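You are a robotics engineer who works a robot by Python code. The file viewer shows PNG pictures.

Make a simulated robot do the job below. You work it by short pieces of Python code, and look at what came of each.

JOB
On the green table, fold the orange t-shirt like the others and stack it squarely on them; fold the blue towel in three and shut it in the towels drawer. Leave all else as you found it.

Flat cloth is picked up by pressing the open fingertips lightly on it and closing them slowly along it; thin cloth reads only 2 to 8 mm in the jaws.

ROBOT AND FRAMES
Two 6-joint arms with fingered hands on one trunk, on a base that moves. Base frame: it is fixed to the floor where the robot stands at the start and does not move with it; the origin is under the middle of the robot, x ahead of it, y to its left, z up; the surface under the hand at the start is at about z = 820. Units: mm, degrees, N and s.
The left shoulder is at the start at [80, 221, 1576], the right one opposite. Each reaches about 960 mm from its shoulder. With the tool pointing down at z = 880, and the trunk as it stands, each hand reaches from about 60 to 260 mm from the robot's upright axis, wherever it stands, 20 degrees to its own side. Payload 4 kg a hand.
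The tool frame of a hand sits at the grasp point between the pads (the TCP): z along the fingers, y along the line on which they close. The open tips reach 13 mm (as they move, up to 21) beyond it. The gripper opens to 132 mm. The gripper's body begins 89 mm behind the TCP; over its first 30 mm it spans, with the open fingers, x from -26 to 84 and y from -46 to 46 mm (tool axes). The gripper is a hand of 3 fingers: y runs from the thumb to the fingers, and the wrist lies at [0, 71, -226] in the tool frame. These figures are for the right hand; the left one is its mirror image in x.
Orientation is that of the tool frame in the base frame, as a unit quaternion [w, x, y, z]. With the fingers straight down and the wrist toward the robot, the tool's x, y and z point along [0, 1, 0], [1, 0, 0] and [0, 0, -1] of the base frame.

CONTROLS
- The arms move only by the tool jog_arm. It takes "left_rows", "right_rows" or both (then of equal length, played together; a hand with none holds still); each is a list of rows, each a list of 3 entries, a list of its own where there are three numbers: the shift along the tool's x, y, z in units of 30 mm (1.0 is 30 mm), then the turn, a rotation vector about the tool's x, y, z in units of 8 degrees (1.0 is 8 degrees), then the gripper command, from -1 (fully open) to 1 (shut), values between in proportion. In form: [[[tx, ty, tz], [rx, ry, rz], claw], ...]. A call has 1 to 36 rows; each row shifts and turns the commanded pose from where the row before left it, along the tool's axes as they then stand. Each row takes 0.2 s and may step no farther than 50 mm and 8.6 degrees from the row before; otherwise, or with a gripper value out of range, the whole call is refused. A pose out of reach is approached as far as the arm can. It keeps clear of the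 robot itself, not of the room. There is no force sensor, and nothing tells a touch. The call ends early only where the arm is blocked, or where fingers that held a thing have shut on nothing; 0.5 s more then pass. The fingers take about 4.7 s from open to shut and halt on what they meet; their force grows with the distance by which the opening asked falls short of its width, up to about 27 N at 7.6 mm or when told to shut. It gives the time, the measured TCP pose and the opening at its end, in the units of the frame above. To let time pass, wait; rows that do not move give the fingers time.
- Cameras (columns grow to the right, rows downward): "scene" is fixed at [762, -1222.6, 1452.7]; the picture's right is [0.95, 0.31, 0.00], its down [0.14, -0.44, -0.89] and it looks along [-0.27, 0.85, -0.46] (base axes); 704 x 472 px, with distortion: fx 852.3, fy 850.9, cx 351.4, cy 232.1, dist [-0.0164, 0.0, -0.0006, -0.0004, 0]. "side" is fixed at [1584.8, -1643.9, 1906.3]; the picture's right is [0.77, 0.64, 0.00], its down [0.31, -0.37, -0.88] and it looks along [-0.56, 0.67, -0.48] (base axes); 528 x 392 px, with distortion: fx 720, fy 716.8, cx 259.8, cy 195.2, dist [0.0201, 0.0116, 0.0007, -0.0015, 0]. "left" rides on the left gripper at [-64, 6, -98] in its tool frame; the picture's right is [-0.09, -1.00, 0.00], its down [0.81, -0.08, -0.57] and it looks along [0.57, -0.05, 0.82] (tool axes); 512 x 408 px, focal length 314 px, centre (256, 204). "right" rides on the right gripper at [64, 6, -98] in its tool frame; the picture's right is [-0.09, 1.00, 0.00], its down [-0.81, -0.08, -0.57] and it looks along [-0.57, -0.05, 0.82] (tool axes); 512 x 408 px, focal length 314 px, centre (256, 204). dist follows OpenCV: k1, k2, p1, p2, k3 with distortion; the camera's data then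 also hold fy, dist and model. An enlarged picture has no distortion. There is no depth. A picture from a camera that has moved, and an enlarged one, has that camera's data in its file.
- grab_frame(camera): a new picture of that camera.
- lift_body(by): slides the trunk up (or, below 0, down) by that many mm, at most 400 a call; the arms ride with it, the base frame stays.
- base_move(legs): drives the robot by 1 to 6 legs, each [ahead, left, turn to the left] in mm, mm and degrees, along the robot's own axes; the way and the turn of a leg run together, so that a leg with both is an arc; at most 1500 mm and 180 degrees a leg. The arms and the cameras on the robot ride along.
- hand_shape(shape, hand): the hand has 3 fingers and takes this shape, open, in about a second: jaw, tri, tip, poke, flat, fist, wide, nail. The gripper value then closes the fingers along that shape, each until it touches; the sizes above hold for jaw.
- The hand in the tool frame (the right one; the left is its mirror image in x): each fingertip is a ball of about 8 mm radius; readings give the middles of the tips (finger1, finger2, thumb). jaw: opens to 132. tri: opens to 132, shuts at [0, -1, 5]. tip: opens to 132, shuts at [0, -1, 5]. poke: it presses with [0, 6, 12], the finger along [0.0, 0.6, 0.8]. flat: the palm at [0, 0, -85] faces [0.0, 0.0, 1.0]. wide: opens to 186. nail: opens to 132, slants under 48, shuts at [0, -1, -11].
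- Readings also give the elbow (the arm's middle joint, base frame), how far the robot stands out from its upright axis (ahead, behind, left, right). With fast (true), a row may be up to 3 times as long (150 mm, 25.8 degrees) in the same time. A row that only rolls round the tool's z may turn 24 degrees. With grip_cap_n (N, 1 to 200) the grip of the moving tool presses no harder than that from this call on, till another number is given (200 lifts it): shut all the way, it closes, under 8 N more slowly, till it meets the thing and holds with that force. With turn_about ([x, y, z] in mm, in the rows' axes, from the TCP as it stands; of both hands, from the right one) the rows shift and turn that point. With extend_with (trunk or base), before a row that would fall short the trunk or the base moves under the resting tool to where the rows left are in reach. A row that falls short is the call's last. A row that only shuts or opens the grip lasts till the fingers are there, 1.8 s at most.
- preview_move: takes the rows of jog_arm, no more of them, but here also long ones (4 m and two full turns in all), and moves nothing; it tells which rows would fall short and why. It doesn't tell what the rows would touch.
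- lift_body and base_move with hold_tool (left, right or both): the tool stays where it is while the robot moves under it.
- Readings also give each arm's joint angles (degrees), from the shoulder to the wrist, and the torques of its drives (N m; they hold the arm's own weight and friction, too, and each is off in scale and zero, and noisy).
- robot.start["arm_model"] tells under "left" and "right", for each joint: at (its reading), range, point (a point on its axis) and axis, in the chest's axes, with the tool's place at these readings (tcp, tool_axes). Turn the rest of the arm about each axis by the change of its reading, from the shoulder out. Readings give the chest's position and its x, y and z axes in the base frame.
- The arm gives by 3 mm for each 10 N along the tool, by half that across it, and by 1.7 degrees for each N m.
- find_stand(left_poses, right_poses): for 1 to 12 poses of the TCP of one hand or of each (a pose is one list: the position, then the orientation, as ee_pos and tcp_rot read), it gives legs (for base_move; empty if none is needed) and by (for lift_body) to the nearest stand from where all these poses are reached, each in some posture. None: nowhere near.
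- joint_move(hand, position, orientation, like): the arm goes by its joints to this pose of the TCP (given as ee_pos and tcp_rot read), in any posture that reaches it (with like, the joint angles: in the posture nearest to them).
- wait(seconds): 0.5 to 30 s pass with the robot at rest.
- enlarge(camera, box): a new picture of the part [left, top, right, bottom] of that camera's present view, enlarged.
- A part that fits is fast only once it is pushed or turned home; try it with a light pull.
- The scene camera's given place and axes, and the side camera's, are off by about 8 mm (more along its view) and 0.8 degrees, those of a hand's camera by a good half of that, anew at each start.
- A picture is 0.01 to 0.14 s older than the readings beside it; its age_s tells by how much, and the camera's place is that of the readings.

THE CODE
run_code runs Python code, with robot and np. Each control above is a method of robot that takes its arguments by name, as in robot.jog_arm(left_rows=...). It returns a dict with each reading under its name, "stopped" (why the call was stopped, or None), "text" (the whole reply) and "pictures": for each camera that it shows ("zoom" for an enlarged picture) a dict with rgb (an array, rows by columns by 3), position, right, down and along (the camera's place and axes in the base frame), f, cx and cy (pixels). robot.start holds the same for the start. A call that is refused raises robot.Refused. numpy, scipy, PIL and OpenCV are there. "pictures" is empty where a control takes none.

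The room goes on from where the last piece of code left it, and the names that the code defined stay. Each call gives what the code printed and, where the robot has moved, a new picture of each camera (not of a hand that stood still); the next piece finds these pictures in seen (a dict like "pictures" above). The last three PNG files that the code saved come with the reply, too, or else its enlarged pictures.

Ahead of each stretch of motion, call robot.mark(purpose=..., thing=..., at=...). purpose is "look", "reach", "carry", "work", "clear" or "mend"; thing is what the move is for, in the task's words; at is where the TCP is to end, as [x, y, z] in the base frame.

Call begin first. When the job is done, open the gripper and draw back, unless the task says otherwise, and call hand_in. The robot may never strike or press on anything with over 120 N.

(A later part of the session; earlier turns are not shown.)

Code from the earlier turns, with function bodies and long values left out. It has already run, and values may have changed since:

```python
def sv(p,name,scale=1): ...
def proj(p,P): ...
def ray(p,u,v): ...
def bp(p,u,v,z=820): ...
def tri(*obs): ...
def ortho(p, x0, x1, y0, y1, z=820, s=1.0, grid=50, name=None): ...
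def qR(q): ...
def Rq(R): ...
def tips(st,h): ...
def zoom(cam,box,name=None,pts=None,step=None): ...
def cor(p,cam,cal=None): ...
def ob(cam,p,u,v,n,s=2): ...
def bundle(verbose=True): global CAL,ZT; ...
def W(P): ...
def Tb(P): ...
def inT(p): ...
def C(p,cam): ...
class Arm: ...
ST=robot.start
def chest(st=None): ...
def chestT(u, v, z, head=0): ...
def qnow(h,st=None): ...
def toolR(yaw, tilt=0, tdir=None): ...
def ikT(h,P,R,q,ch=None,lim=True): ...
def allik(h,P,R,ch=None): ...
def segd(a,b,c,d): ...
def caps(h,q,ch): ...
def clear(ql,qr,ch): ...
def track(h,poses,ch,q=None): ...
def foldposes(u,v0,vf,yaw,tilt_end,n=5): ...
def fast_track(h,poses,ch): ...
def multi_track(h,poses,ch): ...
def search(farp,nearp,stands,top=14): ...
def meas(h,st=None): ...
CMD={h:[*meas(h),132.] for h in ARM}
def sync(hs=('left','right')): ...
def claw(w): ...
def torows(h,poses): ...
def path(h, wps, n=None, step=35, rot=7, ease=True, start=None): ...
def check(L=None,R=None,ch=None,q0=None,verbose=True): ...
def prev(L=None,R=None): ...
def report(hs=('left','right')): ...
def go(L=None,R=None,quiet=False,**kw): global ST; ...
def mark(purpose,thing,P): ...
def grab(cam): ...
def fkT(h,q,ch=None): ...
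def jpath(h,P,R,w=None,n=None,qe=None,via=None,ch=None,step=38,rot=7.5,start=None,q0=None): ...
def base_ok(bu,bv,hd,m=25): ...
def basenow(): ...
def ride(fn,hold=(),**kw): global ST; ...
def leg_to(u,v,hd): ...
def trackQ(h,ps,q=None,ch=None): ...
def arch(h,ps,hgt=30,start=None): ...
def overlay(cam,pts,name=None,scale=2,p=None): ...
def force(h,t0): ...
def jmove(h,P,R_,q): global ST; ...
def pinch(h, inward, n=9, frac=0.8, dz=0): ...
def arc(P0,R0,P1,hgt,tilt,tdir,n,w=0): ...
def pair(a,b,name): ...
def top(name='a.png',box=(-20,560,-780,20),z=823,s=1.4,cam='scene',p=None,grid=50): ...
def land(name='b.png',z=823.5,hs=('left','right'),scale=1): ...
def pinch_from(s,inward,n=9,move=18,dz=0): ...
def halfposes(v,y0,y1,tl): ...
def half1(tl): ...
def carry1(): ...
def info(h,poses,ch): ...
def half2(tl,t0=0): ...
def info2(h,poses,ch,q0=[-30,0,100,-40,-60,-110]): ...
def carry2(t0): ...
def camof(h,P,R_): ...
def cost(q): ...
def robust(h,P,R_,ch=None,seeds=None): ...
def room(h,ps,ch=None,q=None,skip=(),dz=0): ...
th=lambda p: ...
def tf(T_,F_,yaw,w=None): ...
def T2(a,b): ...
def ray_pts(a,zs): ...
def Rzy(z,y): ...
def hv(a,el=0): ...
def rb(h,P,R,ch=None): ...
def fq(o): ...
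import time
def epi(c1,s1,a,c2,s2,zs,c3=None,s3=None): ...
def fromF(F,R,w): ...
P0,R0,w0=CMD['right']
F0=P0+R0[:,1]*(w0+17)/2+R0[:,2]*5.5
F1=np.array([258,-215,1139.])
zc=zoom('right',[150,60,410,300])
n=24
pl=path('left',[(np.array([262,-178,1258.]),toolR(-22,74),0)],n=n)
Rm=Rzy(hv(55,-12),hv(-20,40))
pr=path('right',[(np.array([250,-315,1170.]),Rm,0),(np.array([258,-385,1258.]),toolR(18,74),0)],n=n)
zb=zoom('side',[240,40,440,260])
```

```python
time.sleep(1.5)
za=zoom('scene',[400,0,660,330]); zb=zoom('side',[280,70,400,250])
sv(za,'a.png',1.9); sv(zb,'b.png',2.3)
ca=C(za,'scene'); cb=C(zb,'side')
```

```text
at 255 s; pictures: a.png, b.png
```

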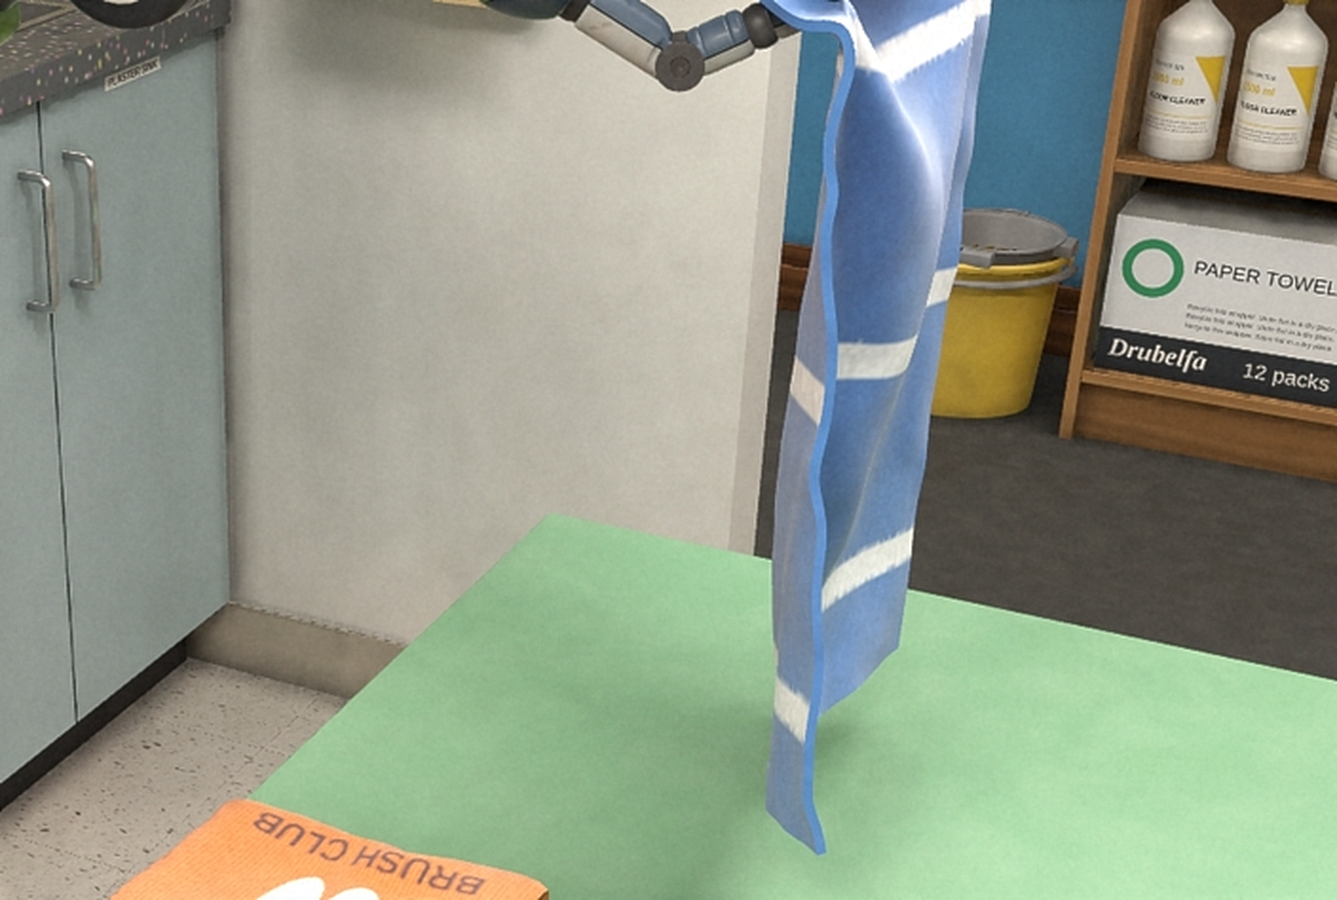

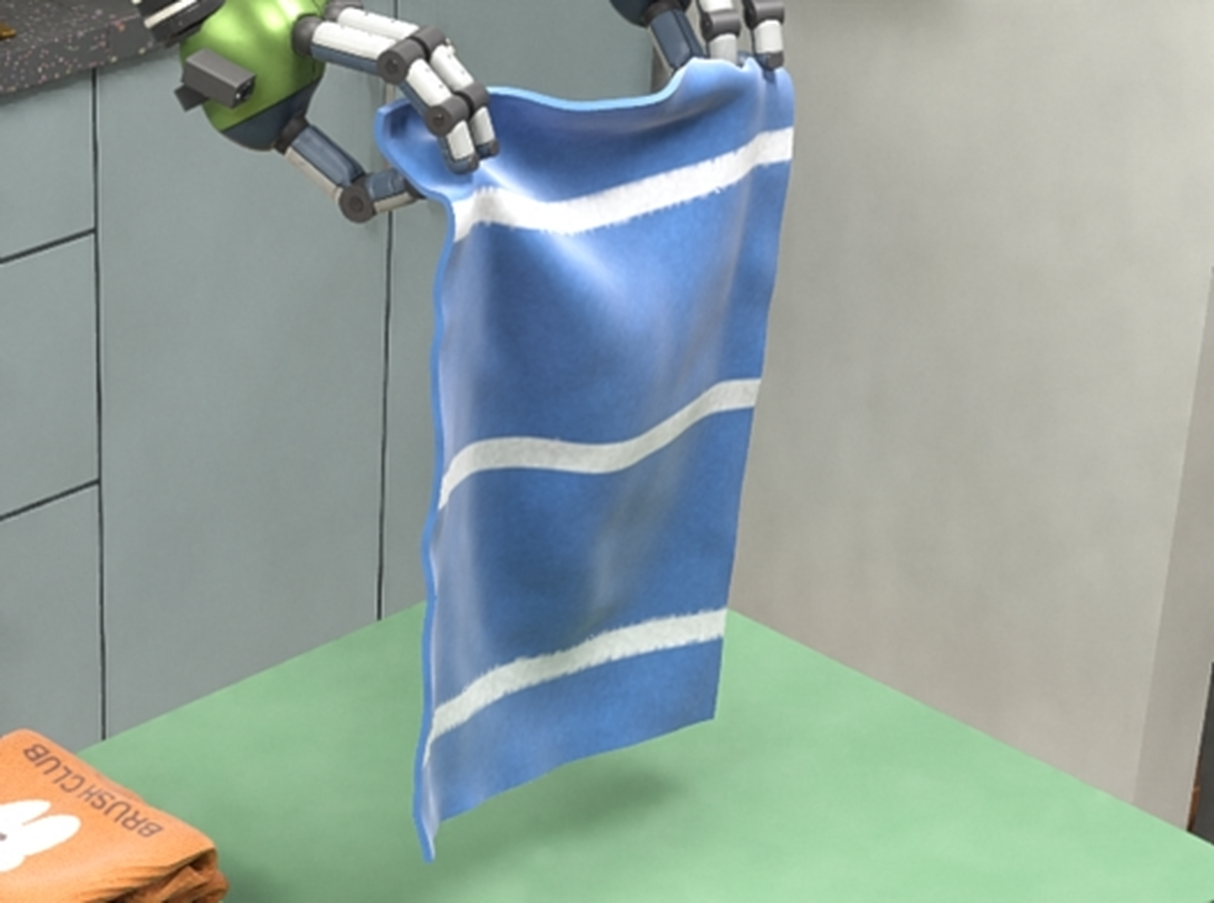

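```python
def T2(a,b,sa=1.9,sb=2.3):
    p,e=tri((ca,a[0]/sa,a[1]/sa),(cb,b[0]/sb,b[1]/sb)); return np.round(p),e
print('B right',T2((822,853),(431,862)))
print('B left',T2((898,647),(714,717)))
print('s3 left lo',T2((911,556),(723,636)),'hi',T2((913,528),(726,608)))
print('s2 left lo',T2((952,297),(758,404)),'hi',T2((955,266),(761,378)))
print('s2 right lo',T2((820,428),(439,512)))
print('s1 right lo',T2((855,70),(455,242)))
print('s1 left lo',T2((988,15),(791,159)))
gl=grab('left'); gr=grab('right')
cl=C(gl,'left'); cr=C(gr,'right')
print('C4',tri((cr,328,331),(cb,380/2.3,112/2.3)))
print('s1 left lo/hi',tri((cl,360,220),(cb,791/2.3,159/2.3)),tri((cl,328,205),(cb,793/2.3,128/2.3)))
for a in [(214,65),(230,110),(209,10),(272,247)]:
    print(a,[np.round(bp(cl,a[0],a[1],z)) for z in (1262,1270,1278)])
```

```text
B right (array([ 314., -443.,  907.]), [0.2, 0.2])
B left (array([ 278., -183.,  876.]), [0.4, 0.4])
s3 left lo (array([ 279., -182.,  929.]), [0.2, 0.2]) hi (array([ 278., -180.,  945.]), [0.4, 0.4])
s2 left lo (array([ 281., -171., 1068.]), [0.1, 0.1]) hi (array([ 281., -170., 1084.]), [0.2, 0.2])
s2 right lo (array([ 289., -421., 1092.]), [0.7, 0.7])
s1 right lo (array([ 289., -416., 1236.]), [2.0, 2.0])
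s1 left lo (array([ 279., -157., 1205.]), [0.2, 0.2])
C4 (array([ 242.9 , -423.36, 1287.97]), [0.2, 0.2])
s1 left lo/hi (array([ 277.67, -158.25, 1203.57]), [2.0, 2.0]) (array([ 281.61, -165.51, 1221.93]), [4.1, 4.1])
(214, 65) [array([ 343., -242., 1262.]), array([ 297., -234., 1270.]), array([ 251., -225., 1278.])]
(230, 110) [array([ 303., -214., 1262.]), array([ 266., -213., 1270.]), array([ 229., -211., 1278.])]
(209, 10) [array([ 352., -274., 1262.]), array([ 304., -258., 1270.]), array([ 256., -242., 1278.])]
(272, 247) [array([ 242., -166., 1262.]), array([ 219., -175., 1270.]), array([ 197., -185., 1278.])]
at 255 s; pictures: none, as the robot has not moved
```

```python
print(basenow())
for ub in (-470,-495,-520):
    ch=chestT(ub,-349,1574,0)
    for tl in (74,85,95):
        print(ub,tl,'L',fq(rb('left',[-62,-173,1235],toolR(-22,tl),ch)),' R',fq(rb('right',[-62,-390,1208],toolR(18,tl),ch)))
print()
for ub in (-470,-495,-520):
    for zc_ in (1440,1380,1320):
        ch=chestT(ub,-349,zc_,0)
        print(ub,zc_,'far L',fq(rb('left',[325,-173,885],toolR(-15,50),ch)),' R',fq(rb('right',[298,-390,885],toolR(12,50),ch)),
              '| near L',fq(rb('left',[-62,-173,1235-1574+zc_],toolR(-22,80),ch)), '| B',fq(rb('left',[-15,-173,815],toolR(0,60),ch)))
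```

```text
(np.float64(-282.6260496954254), np.float64(-349.42061478046617), 0.15000000000000036)
-470 74 L [ 10 -32 150  17 -89 -28] m-3  R [-39 -28 143 -12 -84  19] m4
-470 85 L [ 15 -39 146  27 -71 -37] m1  R [-42 -33 139 -18 -65  25] m8
-470 95 L [ 19 -41 141  39 -59 -49] m6  R [-44 -36 134 -28 -49  34] m13
-495 74 L [  9 -27 148  17 -91 -26] m-1  R [-35 -24 141  -9 -84  15] m6
-495 85 L [ 13 -34 144  25 -73 -34] m3  R [-37 -30 137 -14 -65  20] m10
-495 95 L [ 16 -37 139  35 -59 -44] m8  R [-38 -33 132 -22 -49  27] m15
-520 74 L [  8 -23 145  16 -92 -25] m2  R [-31 -20 138  -7 -85  12] m9
-520 85 L [ 11 -29 142  24 -74 -32] m5  R [-32 -26 135 -11 -66  15] m12
-520 95 L [ 13 -32 137  33 -60 -40] m10  R [-33 -29 130 -17 -49  20] m17

-470 1440 far L [ -1  38  43   2 -72 -14] m19  R [-15  36  47   0 -74   3] m23 | near L [ 13 -36 148  22 -79 -33] m-1 | B [-12 -23 104  -5 -62  14] m43
-470 1380 far L [ -1  36  57   2 -84 -14] m31  R [-15  34  60   0 -85   3] m30 | near L [ 13 -36 148  22 -79 -33] m-1 | B [-12 -24 115  -4 -71  13] m32
-470 1320 far L [ -1  37  67   2 -94 -13] m21  R [-15  35  69   0 -94   3] m21 | near L [ 13 -36 148  22 -79 -33] m-1 | B [-12 -24 125  -4 -81  12] m22
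-495 1440 far L [ -1  48  26   3 -64 -15] m2  R [-14  43  34   0 -68   2] m10 | near L [ 11 -31 146  21 -81 -30] m1 | B [-11 -19 101  -4 -63  12] m46
-495 1380 far L [ -1  42  47   2 -79 -14] m23  R [-14  40  51   0 -81   2] m27 | near L [ 11 -31 146  21 -81 -30] m1 | B [-11 -20 112  -4 -72  11] m35
-495 1320 far L [ -1  42  58   2 -90 -14] m25  R [-14  40  61   0 -91   2] m24 | near L [ 11 -31 146  21 -81 -30] m1 | B [-11 -20 122  -4 -82  11] m25
-520 1440 far L None m-99  R None m-99 | near L [ 10 -26 143  20 -82 -28] m4 | B [-10 -15  98  -4 -63  11] m49
-520 1380 far L [ -1  50  32   2 -72 -14] m8  R [-14  46  39   0 -75   2] m15 | near L [ 10 -26 143  20 -82 -28] m4 | B [-10 -17 109  -4 -73  10] m38
-520 1320 far L [ -1  47  47   2 -85 -14] m23  R [-14  45  52   0 -87   2] m28 | near L [ 10 -26 143  20 -82 -28] m4 | B [-10 -16 119  -3 -83  10] m28
at 255 s; pictures: none, as the robot has not moved
```

```python
du=-500-basenow()[0]
pl=path('left',[(np.array([-50-du,-173,1214.]),toolR(-20,75),0)],n=8)
pr=path('right',[(np.array([-50-du,-392,1187.]),toolR(15,75),0)],n=8)
check(pl,pr); prev(pl,pr)
print(base_ok(-500,-349,0), leg_to(-500,-349,0))
```

```text
left n 8 err 0.1 margin 4 max dq [0. 3. 1. 1. 2. 1.] end [  6. -27. 143.  15. -85. -24.]
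right n 8 err 0.1 margin 11 max dq [2. 3. 1. 1. 2. 2.] end [-34. -23. 136. -11. -80.  18.]
clear 103 at row 0
every row is in reach
left fingertips at the last pose, as now bent (base frame): [[592.0, -92.0, 1215.0], [608.0, -73.0, 1221.0], [595.0, -80.0, 1213.0]]
right fingertips at the last pose, as now bent (base frame): [[565.0, -280.0, 1194.0], [568.0, -304.0, 1194.0], [559.0, -293.0, 1182.0]]
True [-217.37327556630302, 0.7051563757948872, -0.15000000000000036]
at 255 s; pictures: scene, side
```

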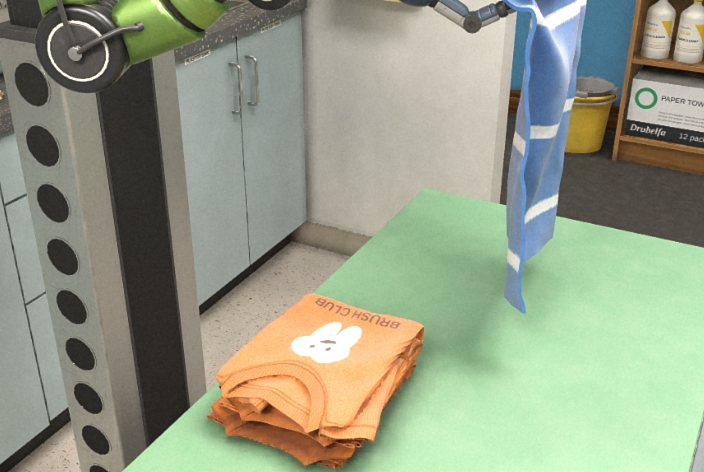

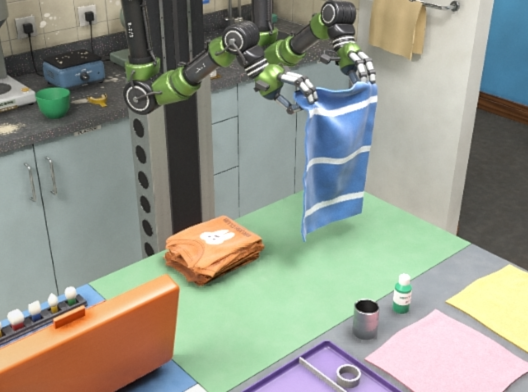

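```python
mark('work','blue towel',[-50,-392,1187])
r=go(L=pl,R=pr)
if not ST['stopped']:
    r=ride(robot.base_move,legs=[leg_to(-500,-349,0)])
report(); print(basenow())
```

```text
left at [ 165.6 -175.7 1213.6] off [-1.8 -2.7 -0.4] rot off 0.3 w 3.5 q [  7. -27. 144.  15. -84. -24.] tipz [1214.3 1221.6 1213.2]
right at [ 167.1 -390.7 1186.9] off [-0.3  1.3 -0.1] rot off 0.4 w 9.3 q [-35. -23. 136. -12. -80.  18.] tipz [1193.6 1194.7 1182.3]
base [-498.5 -346.6   -0.3] chest [-93.5, -138.1, 1574.6]
left at [ -51.9 -175.6 1214.5] off [0. 0. 0.] rot off 0.0 w 3.5 q [  7. -27. 144.  15. -84. -24.] tipz [1215.2 1222.6 1214.1]
right at [ -51.6 -391.2 1187.7] off [0. 0. 0.] rot off 0.0 w 9.3 q [-35. -23. 136. -12. -80.  18.] tipz [1194.4 1195.6 1183.1]
left at [ -51.9 -175.6 1214.5] off [0. 0. 0.] rot off 0.0 w 3.5 q [  7. -27. 144.  15. -84. -24.] tipz [1215.2 1222.6 1214.1]
right at [ -51.6 -391.2 1187.7] off [0. 0. 0.] rot off 0.0 w 9.3 q [-35. -23. 136. -12. -80.  18.] tipz [1194.4 1195.6 1183.1]
(np.float64(-498.4595679200294), np.float64(-346.56012342590367), -0.34999999999999964)
at 260 s; pictures: scene, right, left, side
```

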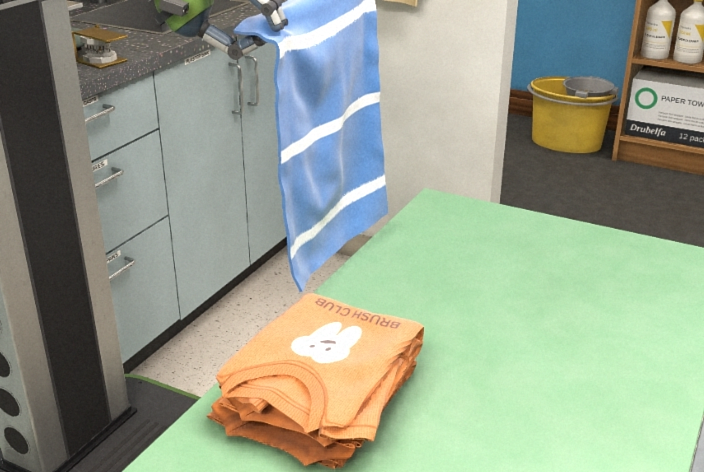

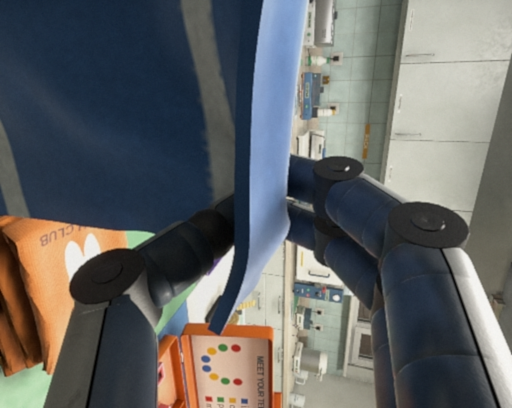

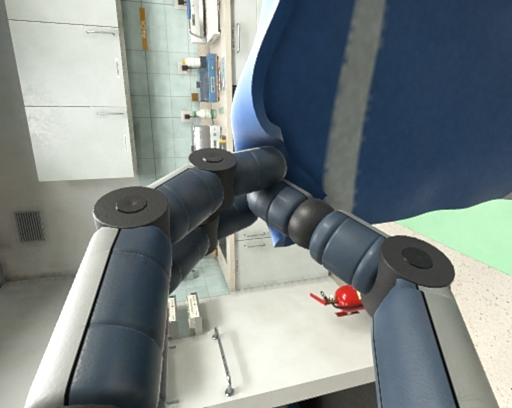

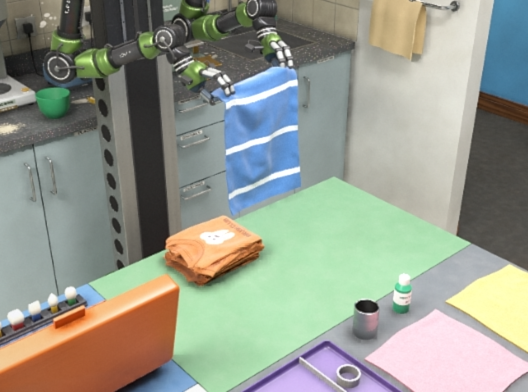

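```python
time.sleep(2.5)
za=zoom('scene',[200,0,460,310]); zb=zoom('side',[200,55,320,235])
sv(za,'a.png',1.6); sv(zb,'b.png',2.0)
ca=C(za,'scene'); cb=C(zb,'side')
```

```text
at 262 s; pictures: a.png, b.png
```

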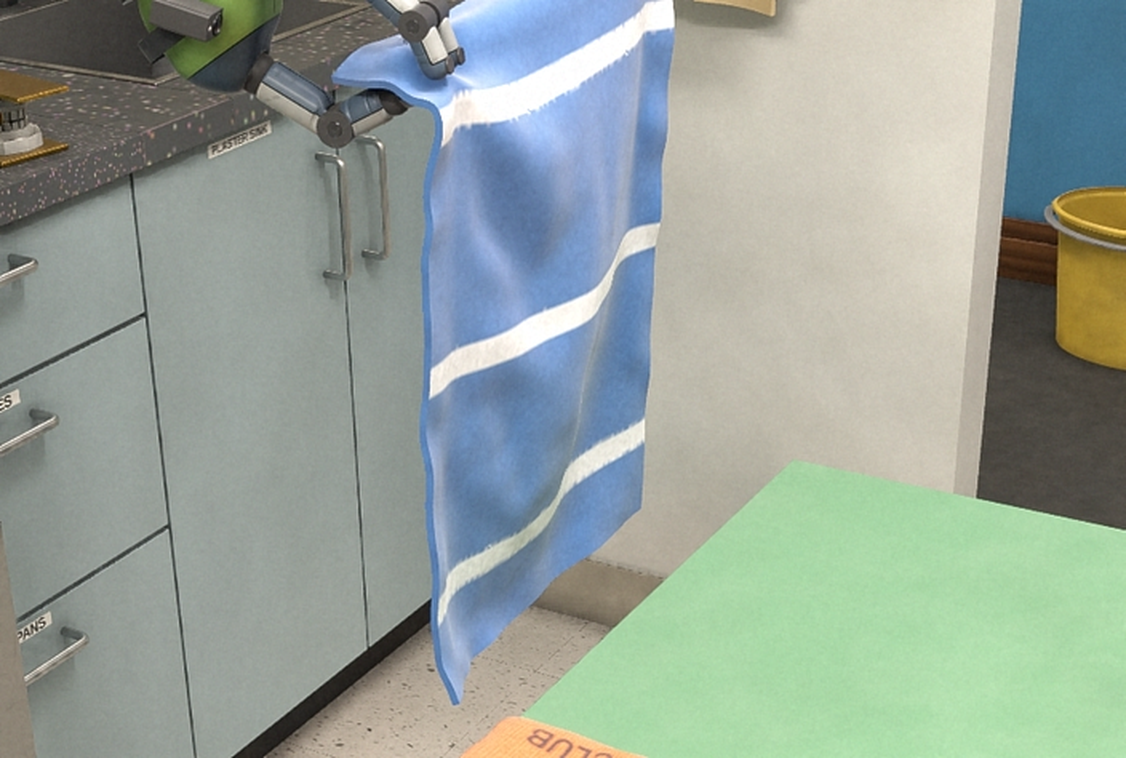

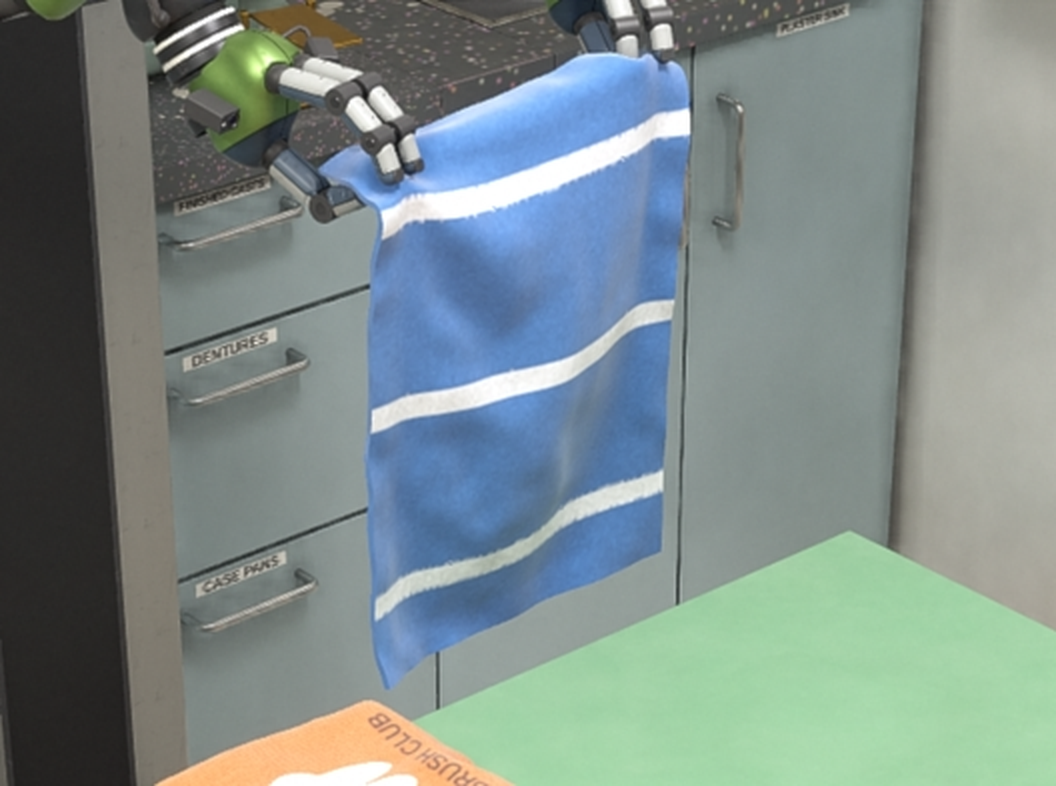

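```python
print('B right',T2((456,704),(387,688),1.6,2.0))
print('B left',T2((641,508),(661,552),1.6,2.0))
print('s2 left lo',T2((656,246),(672,318),1.6,2.0))
print('s2 right lo',T2((430,398),(372,433),1.6,2.0))
print('s1 right lo',T2((443,148),(384,239),1.6,2.0))
print('s1 left lo',T2((673,28),(689,134),1.6,2.0))
print('C4',T2((333,80),(318,172),1.6,2.0))
```

```text
B right (array([ -33., -417.,  830.]), [0.2, 0.2])
B left (array([ -51., -145.,  832.]), [0.4, 0.4])
s2 left lo (array([ -37., -153., 1025.]), [0.1, 0.1])
s2 right lo (array([ -39., -420., 1021.]), [0.4, 0.4])
s1 right lo (array([ -26., -416., 1158.]), [0.2, 0.2])
s1 left lo (array([ -27., -151., 1162.]), [0.3, 0.3])
C4 (array([ -89., -419., 1186.]), [0.6, 0.6])
at 262 s; pictures: none, as the robot has not moved
```

```python
mark('work','blue towel',[-52,-391,998])
r=ride(robot.lift_body,by=-190)
report()
Lw=[(40,1003,68),(130,955,58),(220,905,52),(305,875,50)]
wl=[];wr=[]
for u,z,tl in Lw:
    d_=np.array([u+10,0,z-821.]); d_/=np.linalg.norm(d_)
    if u>300: d_=np.array([1,0,0.1])
    wl.append((np.array([u,-174,z],float),toolR(-17,tl),0))
    wr.append((np.array([u,-393,z])-24*d_,toolR(13,tl),0))
pl=path('left',wl,n=20); pr=path('right',wr,n=20)
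check(pl,pr); print(room('right',pr),room('left',pl))
print([int(np.linalg.norm(a[0]-b[0])) for a,b in zip(pl,pr)])
prev(pl,pr)
```

```text
base [-498.2 -346.6   -0.3] chest [-90.8, -138.5, 1384.7]
left at [ -49.9 -175.6 1024.4] off [0. 0. 0.] rot off 0.0 w 3.5 q [  7. -27. 144.  15. -85. -24.] tipz [1025.1 1032.4 1024. ]
right at [ -49.7 -391.1  997.5] off [0. 0. 0.] rot off 0.0 w 9.3 q [-35. -23. 136. -12. -80.  18.] tipz [1004.2 1005.3  992.9]
left at [ -49.9 -175.6 1024.4] off [0. 0. 0.] rot off 0.0 w 3.5 q [  7. -27. 144.  15. -85. -24.] tipz [1025.1 1032.4 1024. ]
right at [ -49.7 -391.1  997.5] off [0. 0. 0.] rot off 0.0 w 9.3 q [-35. -23. 136. -12. -80.  18.] tipz [1004.2 1005.3  992.9]
left n 20 err 0.0 margin 5 max dq [1. 4. 8. 1. 3. 2.] end [ -1.  39.  50.   3. -79. -16.]
right n 20 err 0.0 margin 12 max dq [2. 4. 7. 1. 3. 2.] end [-14.  37.  52.  -0. -80.   1.]
clear 90 at row 20
right room {'stack': (44, 19), 'table': (28, 19)}
left room {'table': (30, 19)}
28 30
[217, 218, 219, 220, 220, 220, 220, 220, 220, 220, 220, 220, 220, 220, 220, 220, 220, 220, 220, 220]
every row is in reach
left fingertips at the last pose, as now bent (base frame): [[730.0, -114.0, 874.0], [747.0, -95.0, 878.0], [732.0, -101.0, 874.0]]
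right fingertips at the last pose, as now bent (base frame): [[680.0, -300.0, 876.0], [683.0, -324.0, 876.0], [669.0, -313.0, 868.0]]
at 266 s; pictures: scene, right, left, side
```

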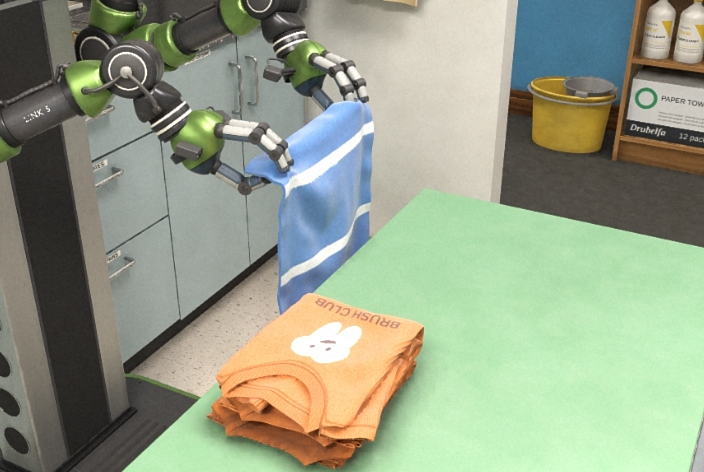

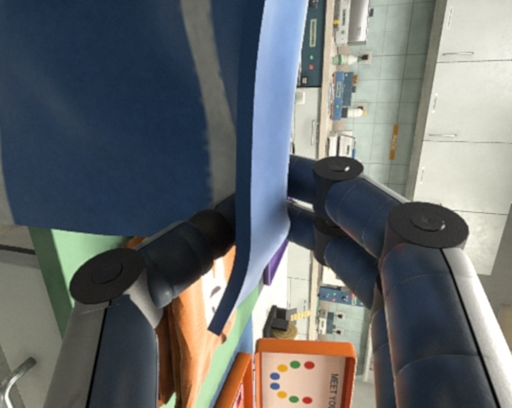

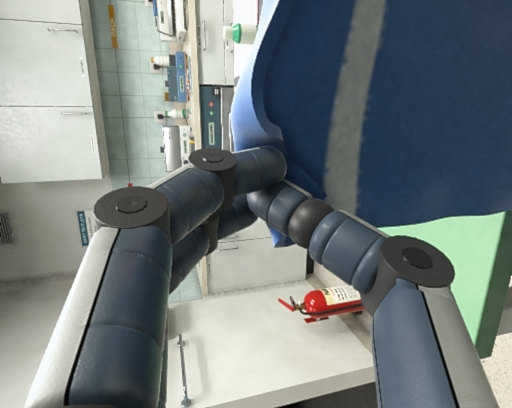

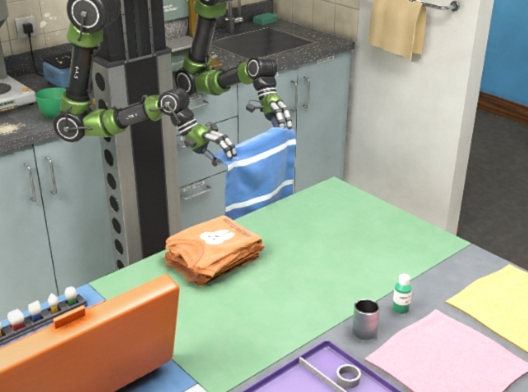

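```python
vL=-152; vR=-371
Lw=[(-22,1022,73),(45,1003,68),(130,955,58),(220,905,52),(305,875,50)]
wl=[];wr=[]
for u,z,tl in Lw:
    d_=np.array([u+22,0,z-821.]); d_/=np.linalg.norm(d_)
    if u>300: d_=np.array([1,0,0.1])
    wl.append((np.array([u,vL,z],float),toolR(-17,tl),0))
    wr.append((np.array([u,vR,z])-24*d_,toolR(13,tl),0))
pl=path('left',wl,n=24); pr=path('right',wr,n=24)
check(pl,pr)
print([int(np.linalg.norm(a[0]-b[0])) for a,b in zip(pl,pr)])
```

```text
left n 24 err 0.2 margin 4 max dq [1. 4. 7. 1. 3. 2.] end [  1.  39.  50.   3. -79. -18.]
right n 24 err 0.0 margin 12 max dq [2. 3. 6. 1. 2. 2.] end [-16.  39.  50.  -0. -79.   3.]
clear 90 at row 24
[218, 220, 220, 220, 220, 220, 220, 220, 220, 220, 220, 220, 220, 220, 220, 220, 219, 219, 219, 220, 220, 220, 220, 220]
at 266 s; pictures: none, as the robot has not moved
```

```python
mark('work','blue towel',wl[-1][0])
r=go(L=pl,R=pr)
report()
top('a.png',(-100,400,-520,-60),z=823,s=2,cam='side')
za=zoom('scene',[280,150,620,360]); sv(za,'b.png',1.8)
```

```text
left at [ 305.4 -151.3  874. ] off [ 0.4  0.7 -1. ] rot off 0.2 w 3.2 q [  1.  38.  53.   3. -81. -18.] tipz [873.6 878.3 874.2]
right at [ 281.8 -369.9  871.5] off [ 0.8  1.1 -1.1] rot off 0.1 w 9.0 q [-17.  38.  52.  -1. -80.   3.] tipz [875.6 875.9 868.3]
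left at [ 305.4 -151.3  874. ] off [ 0.4  0.7 -1. ] rot off 0.2 w 3.2 q [  1.  38.  53.   3. -81. -18.] tipz [873.6 878.3 874.2]
right at [ 281.8 -369.9  871.5] off [ 0.8  1.1 -1.1] rot off 0.1 w 9.0 q [-17.  38.  52.  -1. -80.   3.] tipz [875.6 875.9 868.3]
at 272 s; pictures: scene, right, left, side, a.png, b.png
```

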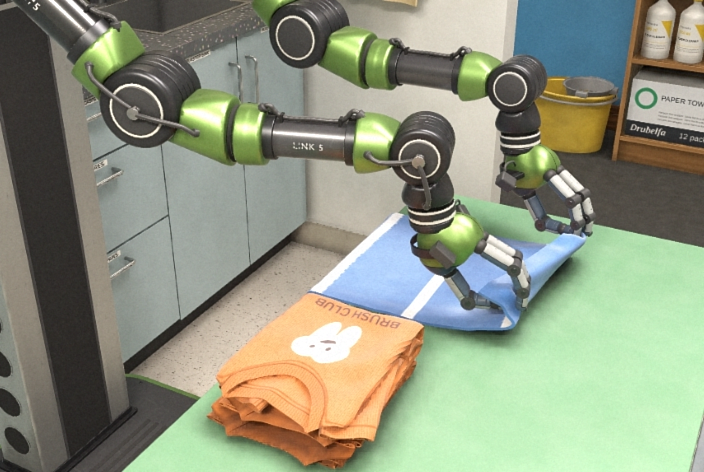

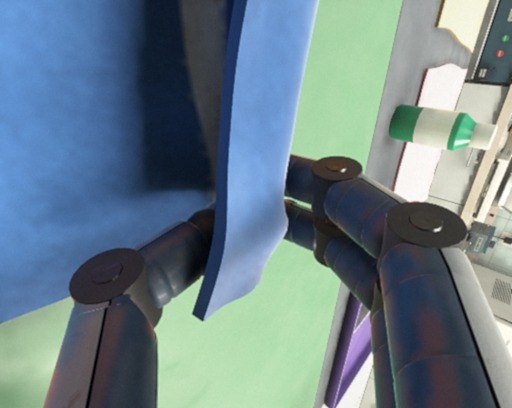

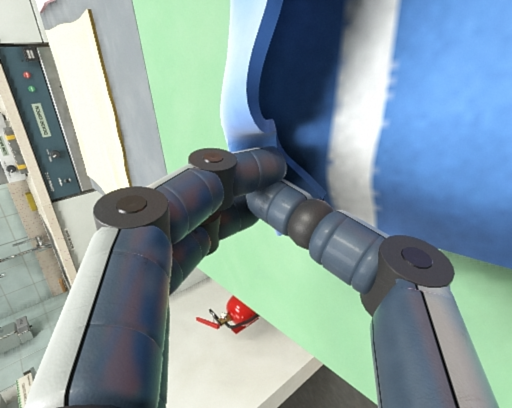

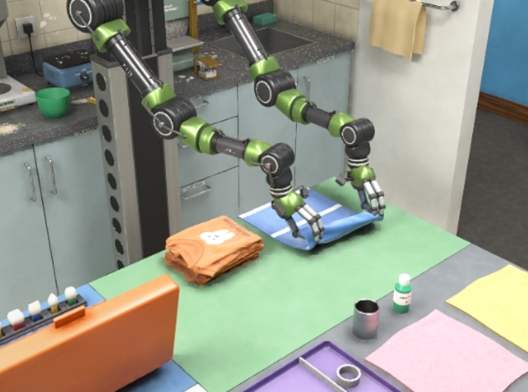

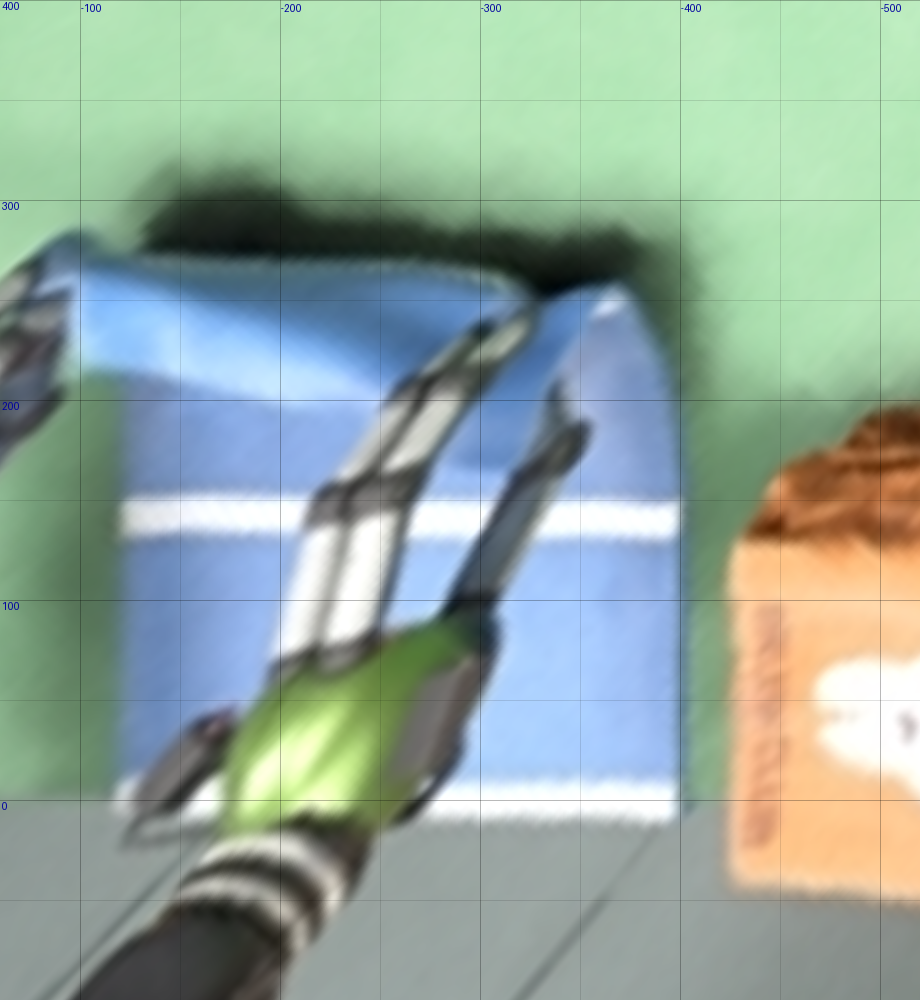

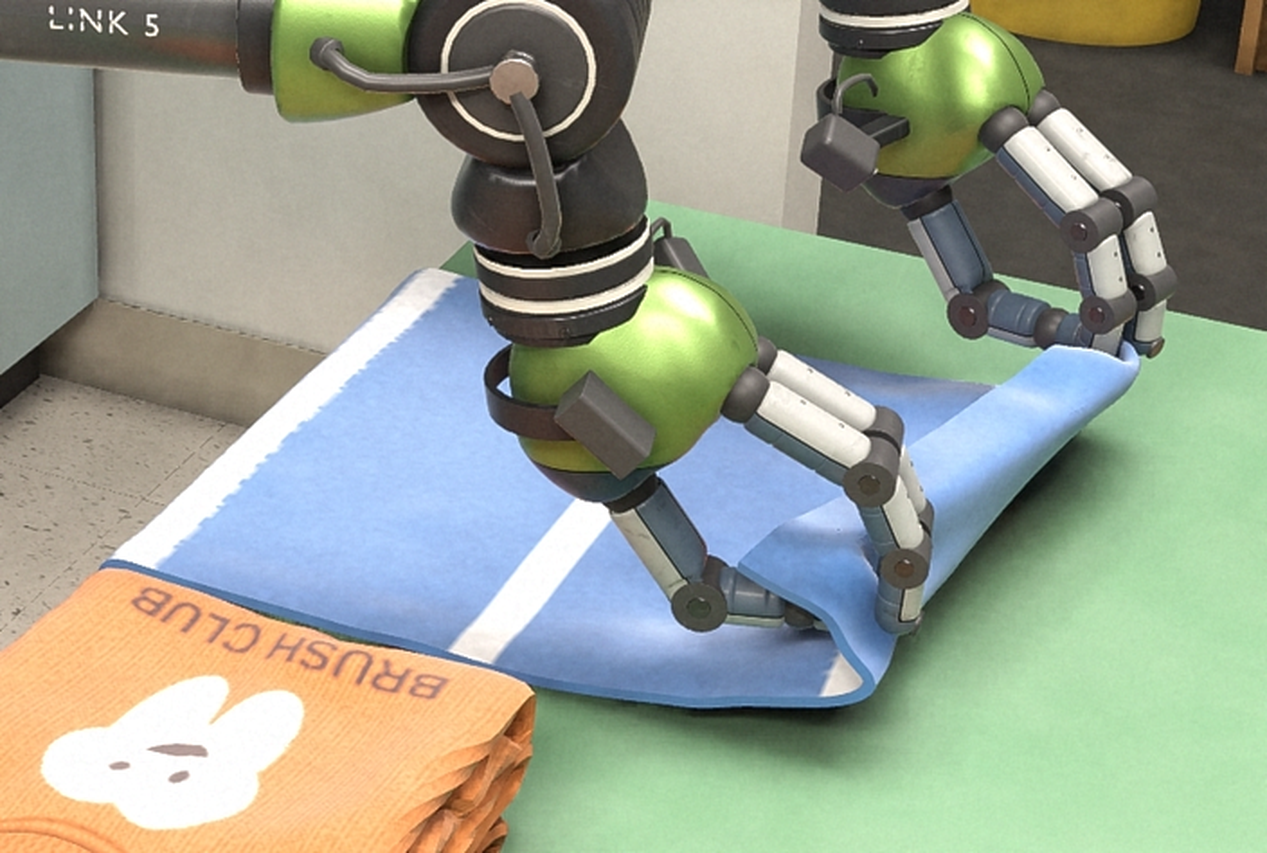

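```python
def both_(rows,n):
    wl=[(np.array([u,vL,z],float),toolR(yl,tl),0) for (u,z,tl,du_,yl,yr) in rows]
    wr=[(np.array([u+du_,vR,z],float),toolR(yr,tl),0) for (u,z,tl,du_,yl,yr) in rows]
    return wl,wr
wl,wr=both_([(327,876,50,-24,-17,13)],0)
a1=path('left',wl,n=4); b1=path('right',wr,n=4)
wl,wr=both_([(295,892,58,-17,-17,13),(240,899,64,-2,-17,13),(180,884,58,14,-17,13),(134,853,44,24,-17,13)],0)
a2=path('left',wl,n=18,start=a1[-1]); b2=path('right',wr,n=18,start=b1[-1])
pl=a1+a2; pr=b1+b2
check(pl,pr); print(room('right',pr),room('left',pl))
print([int(np.linalg.norm(a[0]-b[0])) for a,b in zip(pl,pr)])
prev(pl,pr)
```

```text
left n 22 err 0.2 margin 16 max dq [0. 4. 8. 1. 3. 0.] end [  1.  11.  92.   1. -99. -17.]
right n 22 err 0.2 margin 18 max dq [0. 3. 6. 0. 3. 0.] end [-20.  20.  80.  -0. -96.   7.]
clear 87 at row 22
right room {'table': (9, 21)}
left room {'table': (9, 21)}
9 9
[220, 220, 220, 220, 220, 219, 219, 219, 219, 219, 219, 219, 219, 219, 219, 219, 219, 219, 219, 219, 220, 220]
every row is in reach
left fingertips at the last pose, as now bent (base frame): [[565.0, -63.0, 852.0], [582.0, -45.0, 855.0], [567.0, -51.0, 852.0]]
right fingertips at the last pose, as now bent (base frame): [[563.0, -258.0, 855.0], [566.0, -282.0, 855.0], [552.0, -271.0, 849.0]]
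at 273 s; pictures: scene, side
```

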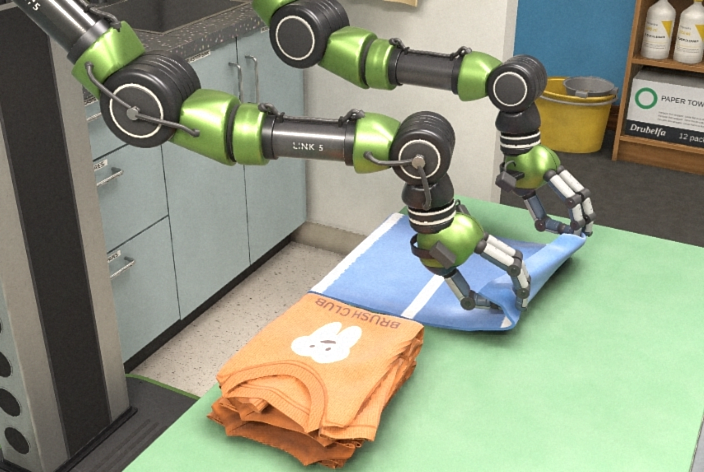

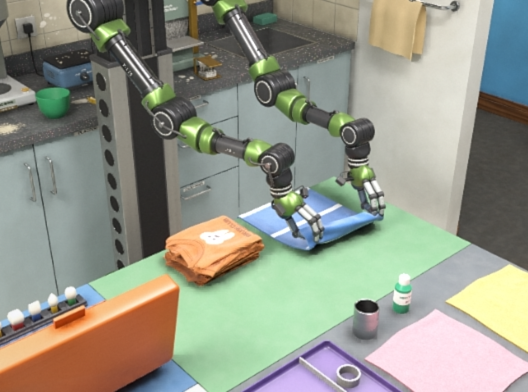

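```python
wl,wr=both_([(295,892,58,-17,-17,13),(240,899,64,-2,-17,13),(180,885,58,14,-17,13),(136,855,44,24,-17,13)],0)
a2=path('left',wl,n=18,start=a1[-1]); b2=path('right',wr,n=18,start=b1[-1])
mark('work','blue towel',wl[-1][0])
r=go(L=a1+a2,R=b1+b2)
report()
top('a.png',(-100,350,-470,-60),z=826,s=2,cam='side')
za=zoom('scene',[280,160,560,350]); sv(za,'b.png',1.8)
```

```text
left at [ 136.3 -151.3  853.8] off [ 0.3  0.7 -1.2] rot off 0.3 w 3.2 q [  1.  12.  92.   1. -99. -18.] tipz [853.1 854.9 854.2]
right at [ 160.7 -370.3  854.1] off [ 0.7  0.7 -0.9] rot off 0.2 w 9.0 q [-20.  20.  80.  -0. -96.   7.] tipz [857.4 857.5 851.3]
left at [ 136.3 -151.3  853.8] off [ 0.3  0.7 -1.2] rot off 0.3 w 3.2 q [  1.  12.  92.   1. -99. -18.] tipz [853.1 854.9 854.2]
right at [ 160.7 -370.3  854.1] off [ 0.7  0.7 -0.9] rot off 0.2 w 9.0 q [-20.  20.  80.  -0. -96.   7.] tipz [857.4 857.5 851.3]
at 278 s; pictures: scene, right, left, side, a.png, b.png
```

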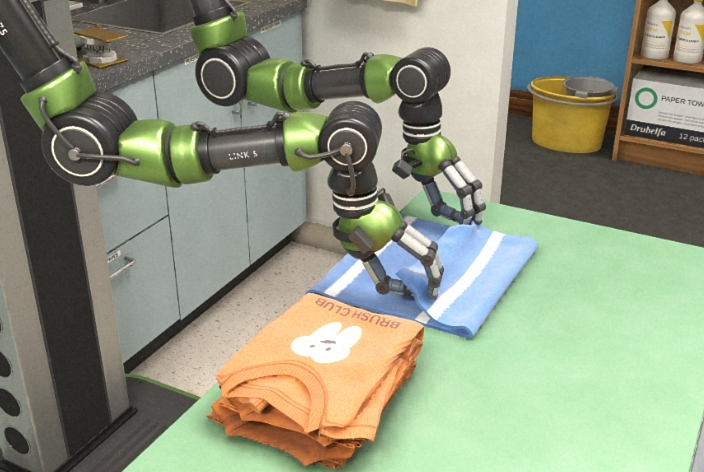

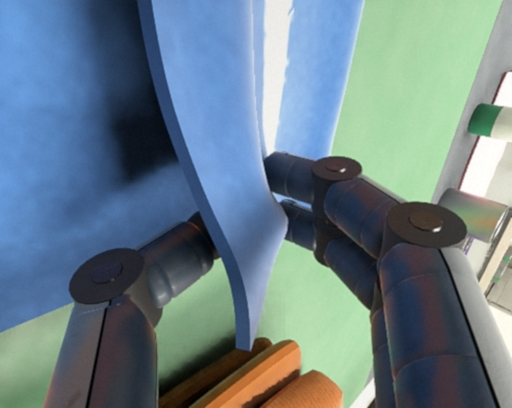

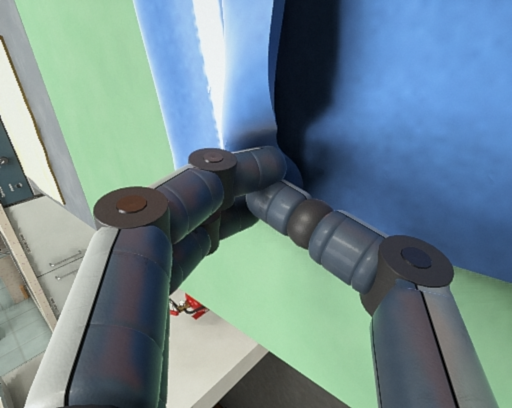

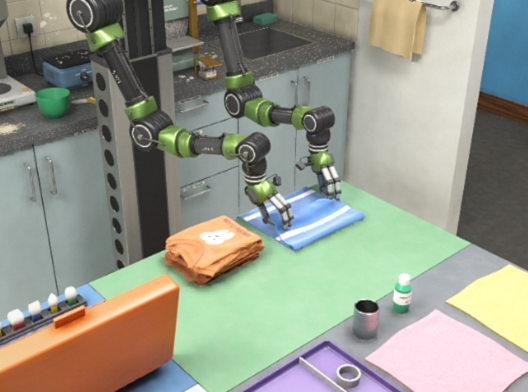

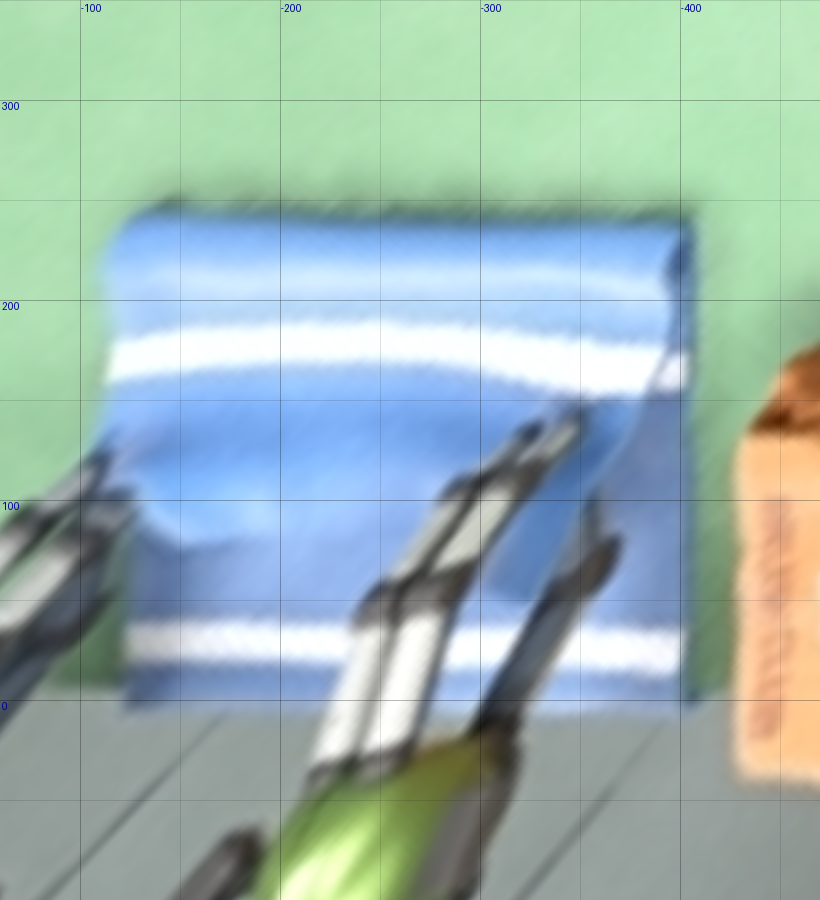

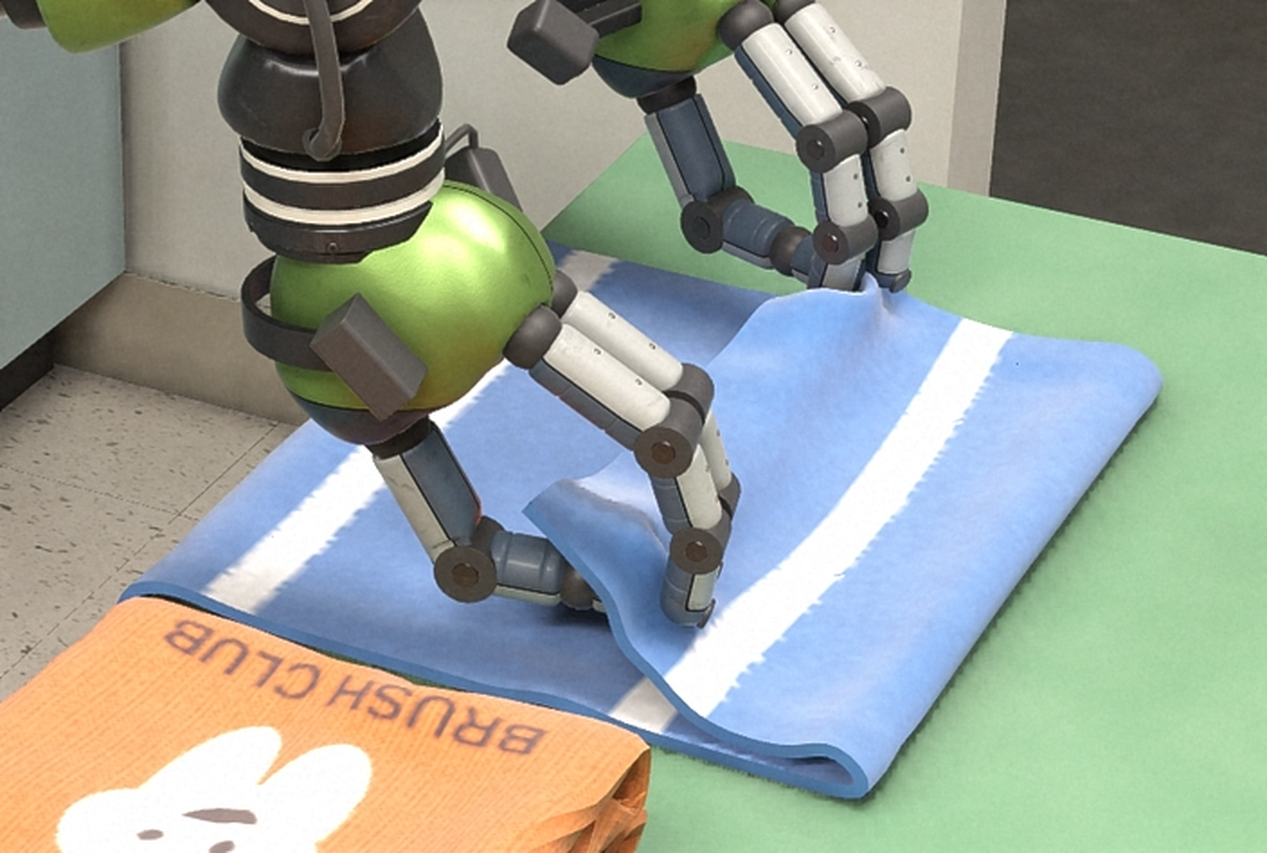

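```python
def fromT(T,R,w): return np.array(T,float)+R[:,1]*(w+17)/2-R[:,2]*4
def thumb_of(c): return c[0]-c[1][:,1]*(c[2]+17)/2+c[1][:,2]*4
out={}
for h,v_,yaw,vg in (('left',vL,-17,-146),('right',vR,13,-378)):
    P0,R0,w0=CMD[h]; T0=thumb_of([P0,R0,0])
    a=[(fromT(T0+np.array([-1.5*i,0,0.2*i]),R0,w),R0,w) for i,w in enumerate([6,12,18,24,30],1)]
    R1=toolR(yaw*0.7,44); R2=toolR(yaw*0.5,55); R3=toolR(yaw*0.4,72)
    wp=[(fromT(T0+np.array([-70,0,6]),R1,44),R1,44),(fromT([5,vg,866],R2,50),R2,50),(np.array([-72,vg,858.]),R3,50)]
    out[h]=a+path(h,wp,n=17,start=a[-1])
check(out['left'],out['right']); print(room('right',out['right']),room('left',out['left']))
prev(out['left'],out['right'])
for c in out['right']: print(np.round(thumb_of(c)),round(c[2]),end=' ')
```

```text
left n 22 err 0.1 margin 11 max dq [0. 4. 4. 0. 6. 2.] end [  1. -34. 121.   5. -55.  -9.]
right n 22 err 0.1 margin 13 max dq [3. 3. 4. 3. 5. 5.] end [-47. -23. 114. -22. -68.  46.]
clear 69 at row 10
right room {'table': (13, 0)}
left room {'table': (13, 0)}
13 13
every row is in reach
left fingertips at the last pose, as now bent (base frame): [[365.0, -23.0, 859.0], [377.0, -1.0, 864.0], [365.0, -10.0, 857.0]]
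right fingertips at the last pose, as now bent (base frame): [[334.0, -228.0, 864.0], [334.0, -252.0, 865.0], [326.0, -240.0, 853.0]]
[ 155. -372.  846.] 6 [ 154. -372.  847.] 12 [ 152. -372.  847.] 18 [ 151. -372.  847.] 24 [ 149. -372.  847.] 30 [ 142. -372.  848.] 32 [ 126. -372.  849.] 35 [ 109. -372.  850.] 39 [  93. -372.  852.] 43 [  77. -372.  854.] 45 [  62. -373.  857.] 46 [  48. -374.  861.] 47 [  33. -376.  864.] 48 [  19. -377.  866.] 49 [   4. -378.  866.] 50 [  -9. -378.  864.] 50 [ -22. -378.  860.] 50 [ -35. -379.  855.] 50 [ -48. -379.  848.] 50 [ -61. -379.  839.] 50 [ -73. -379.  830.] 50 [ -79. -379.  825.] 50
at 278 s; pictures: scene, side
```

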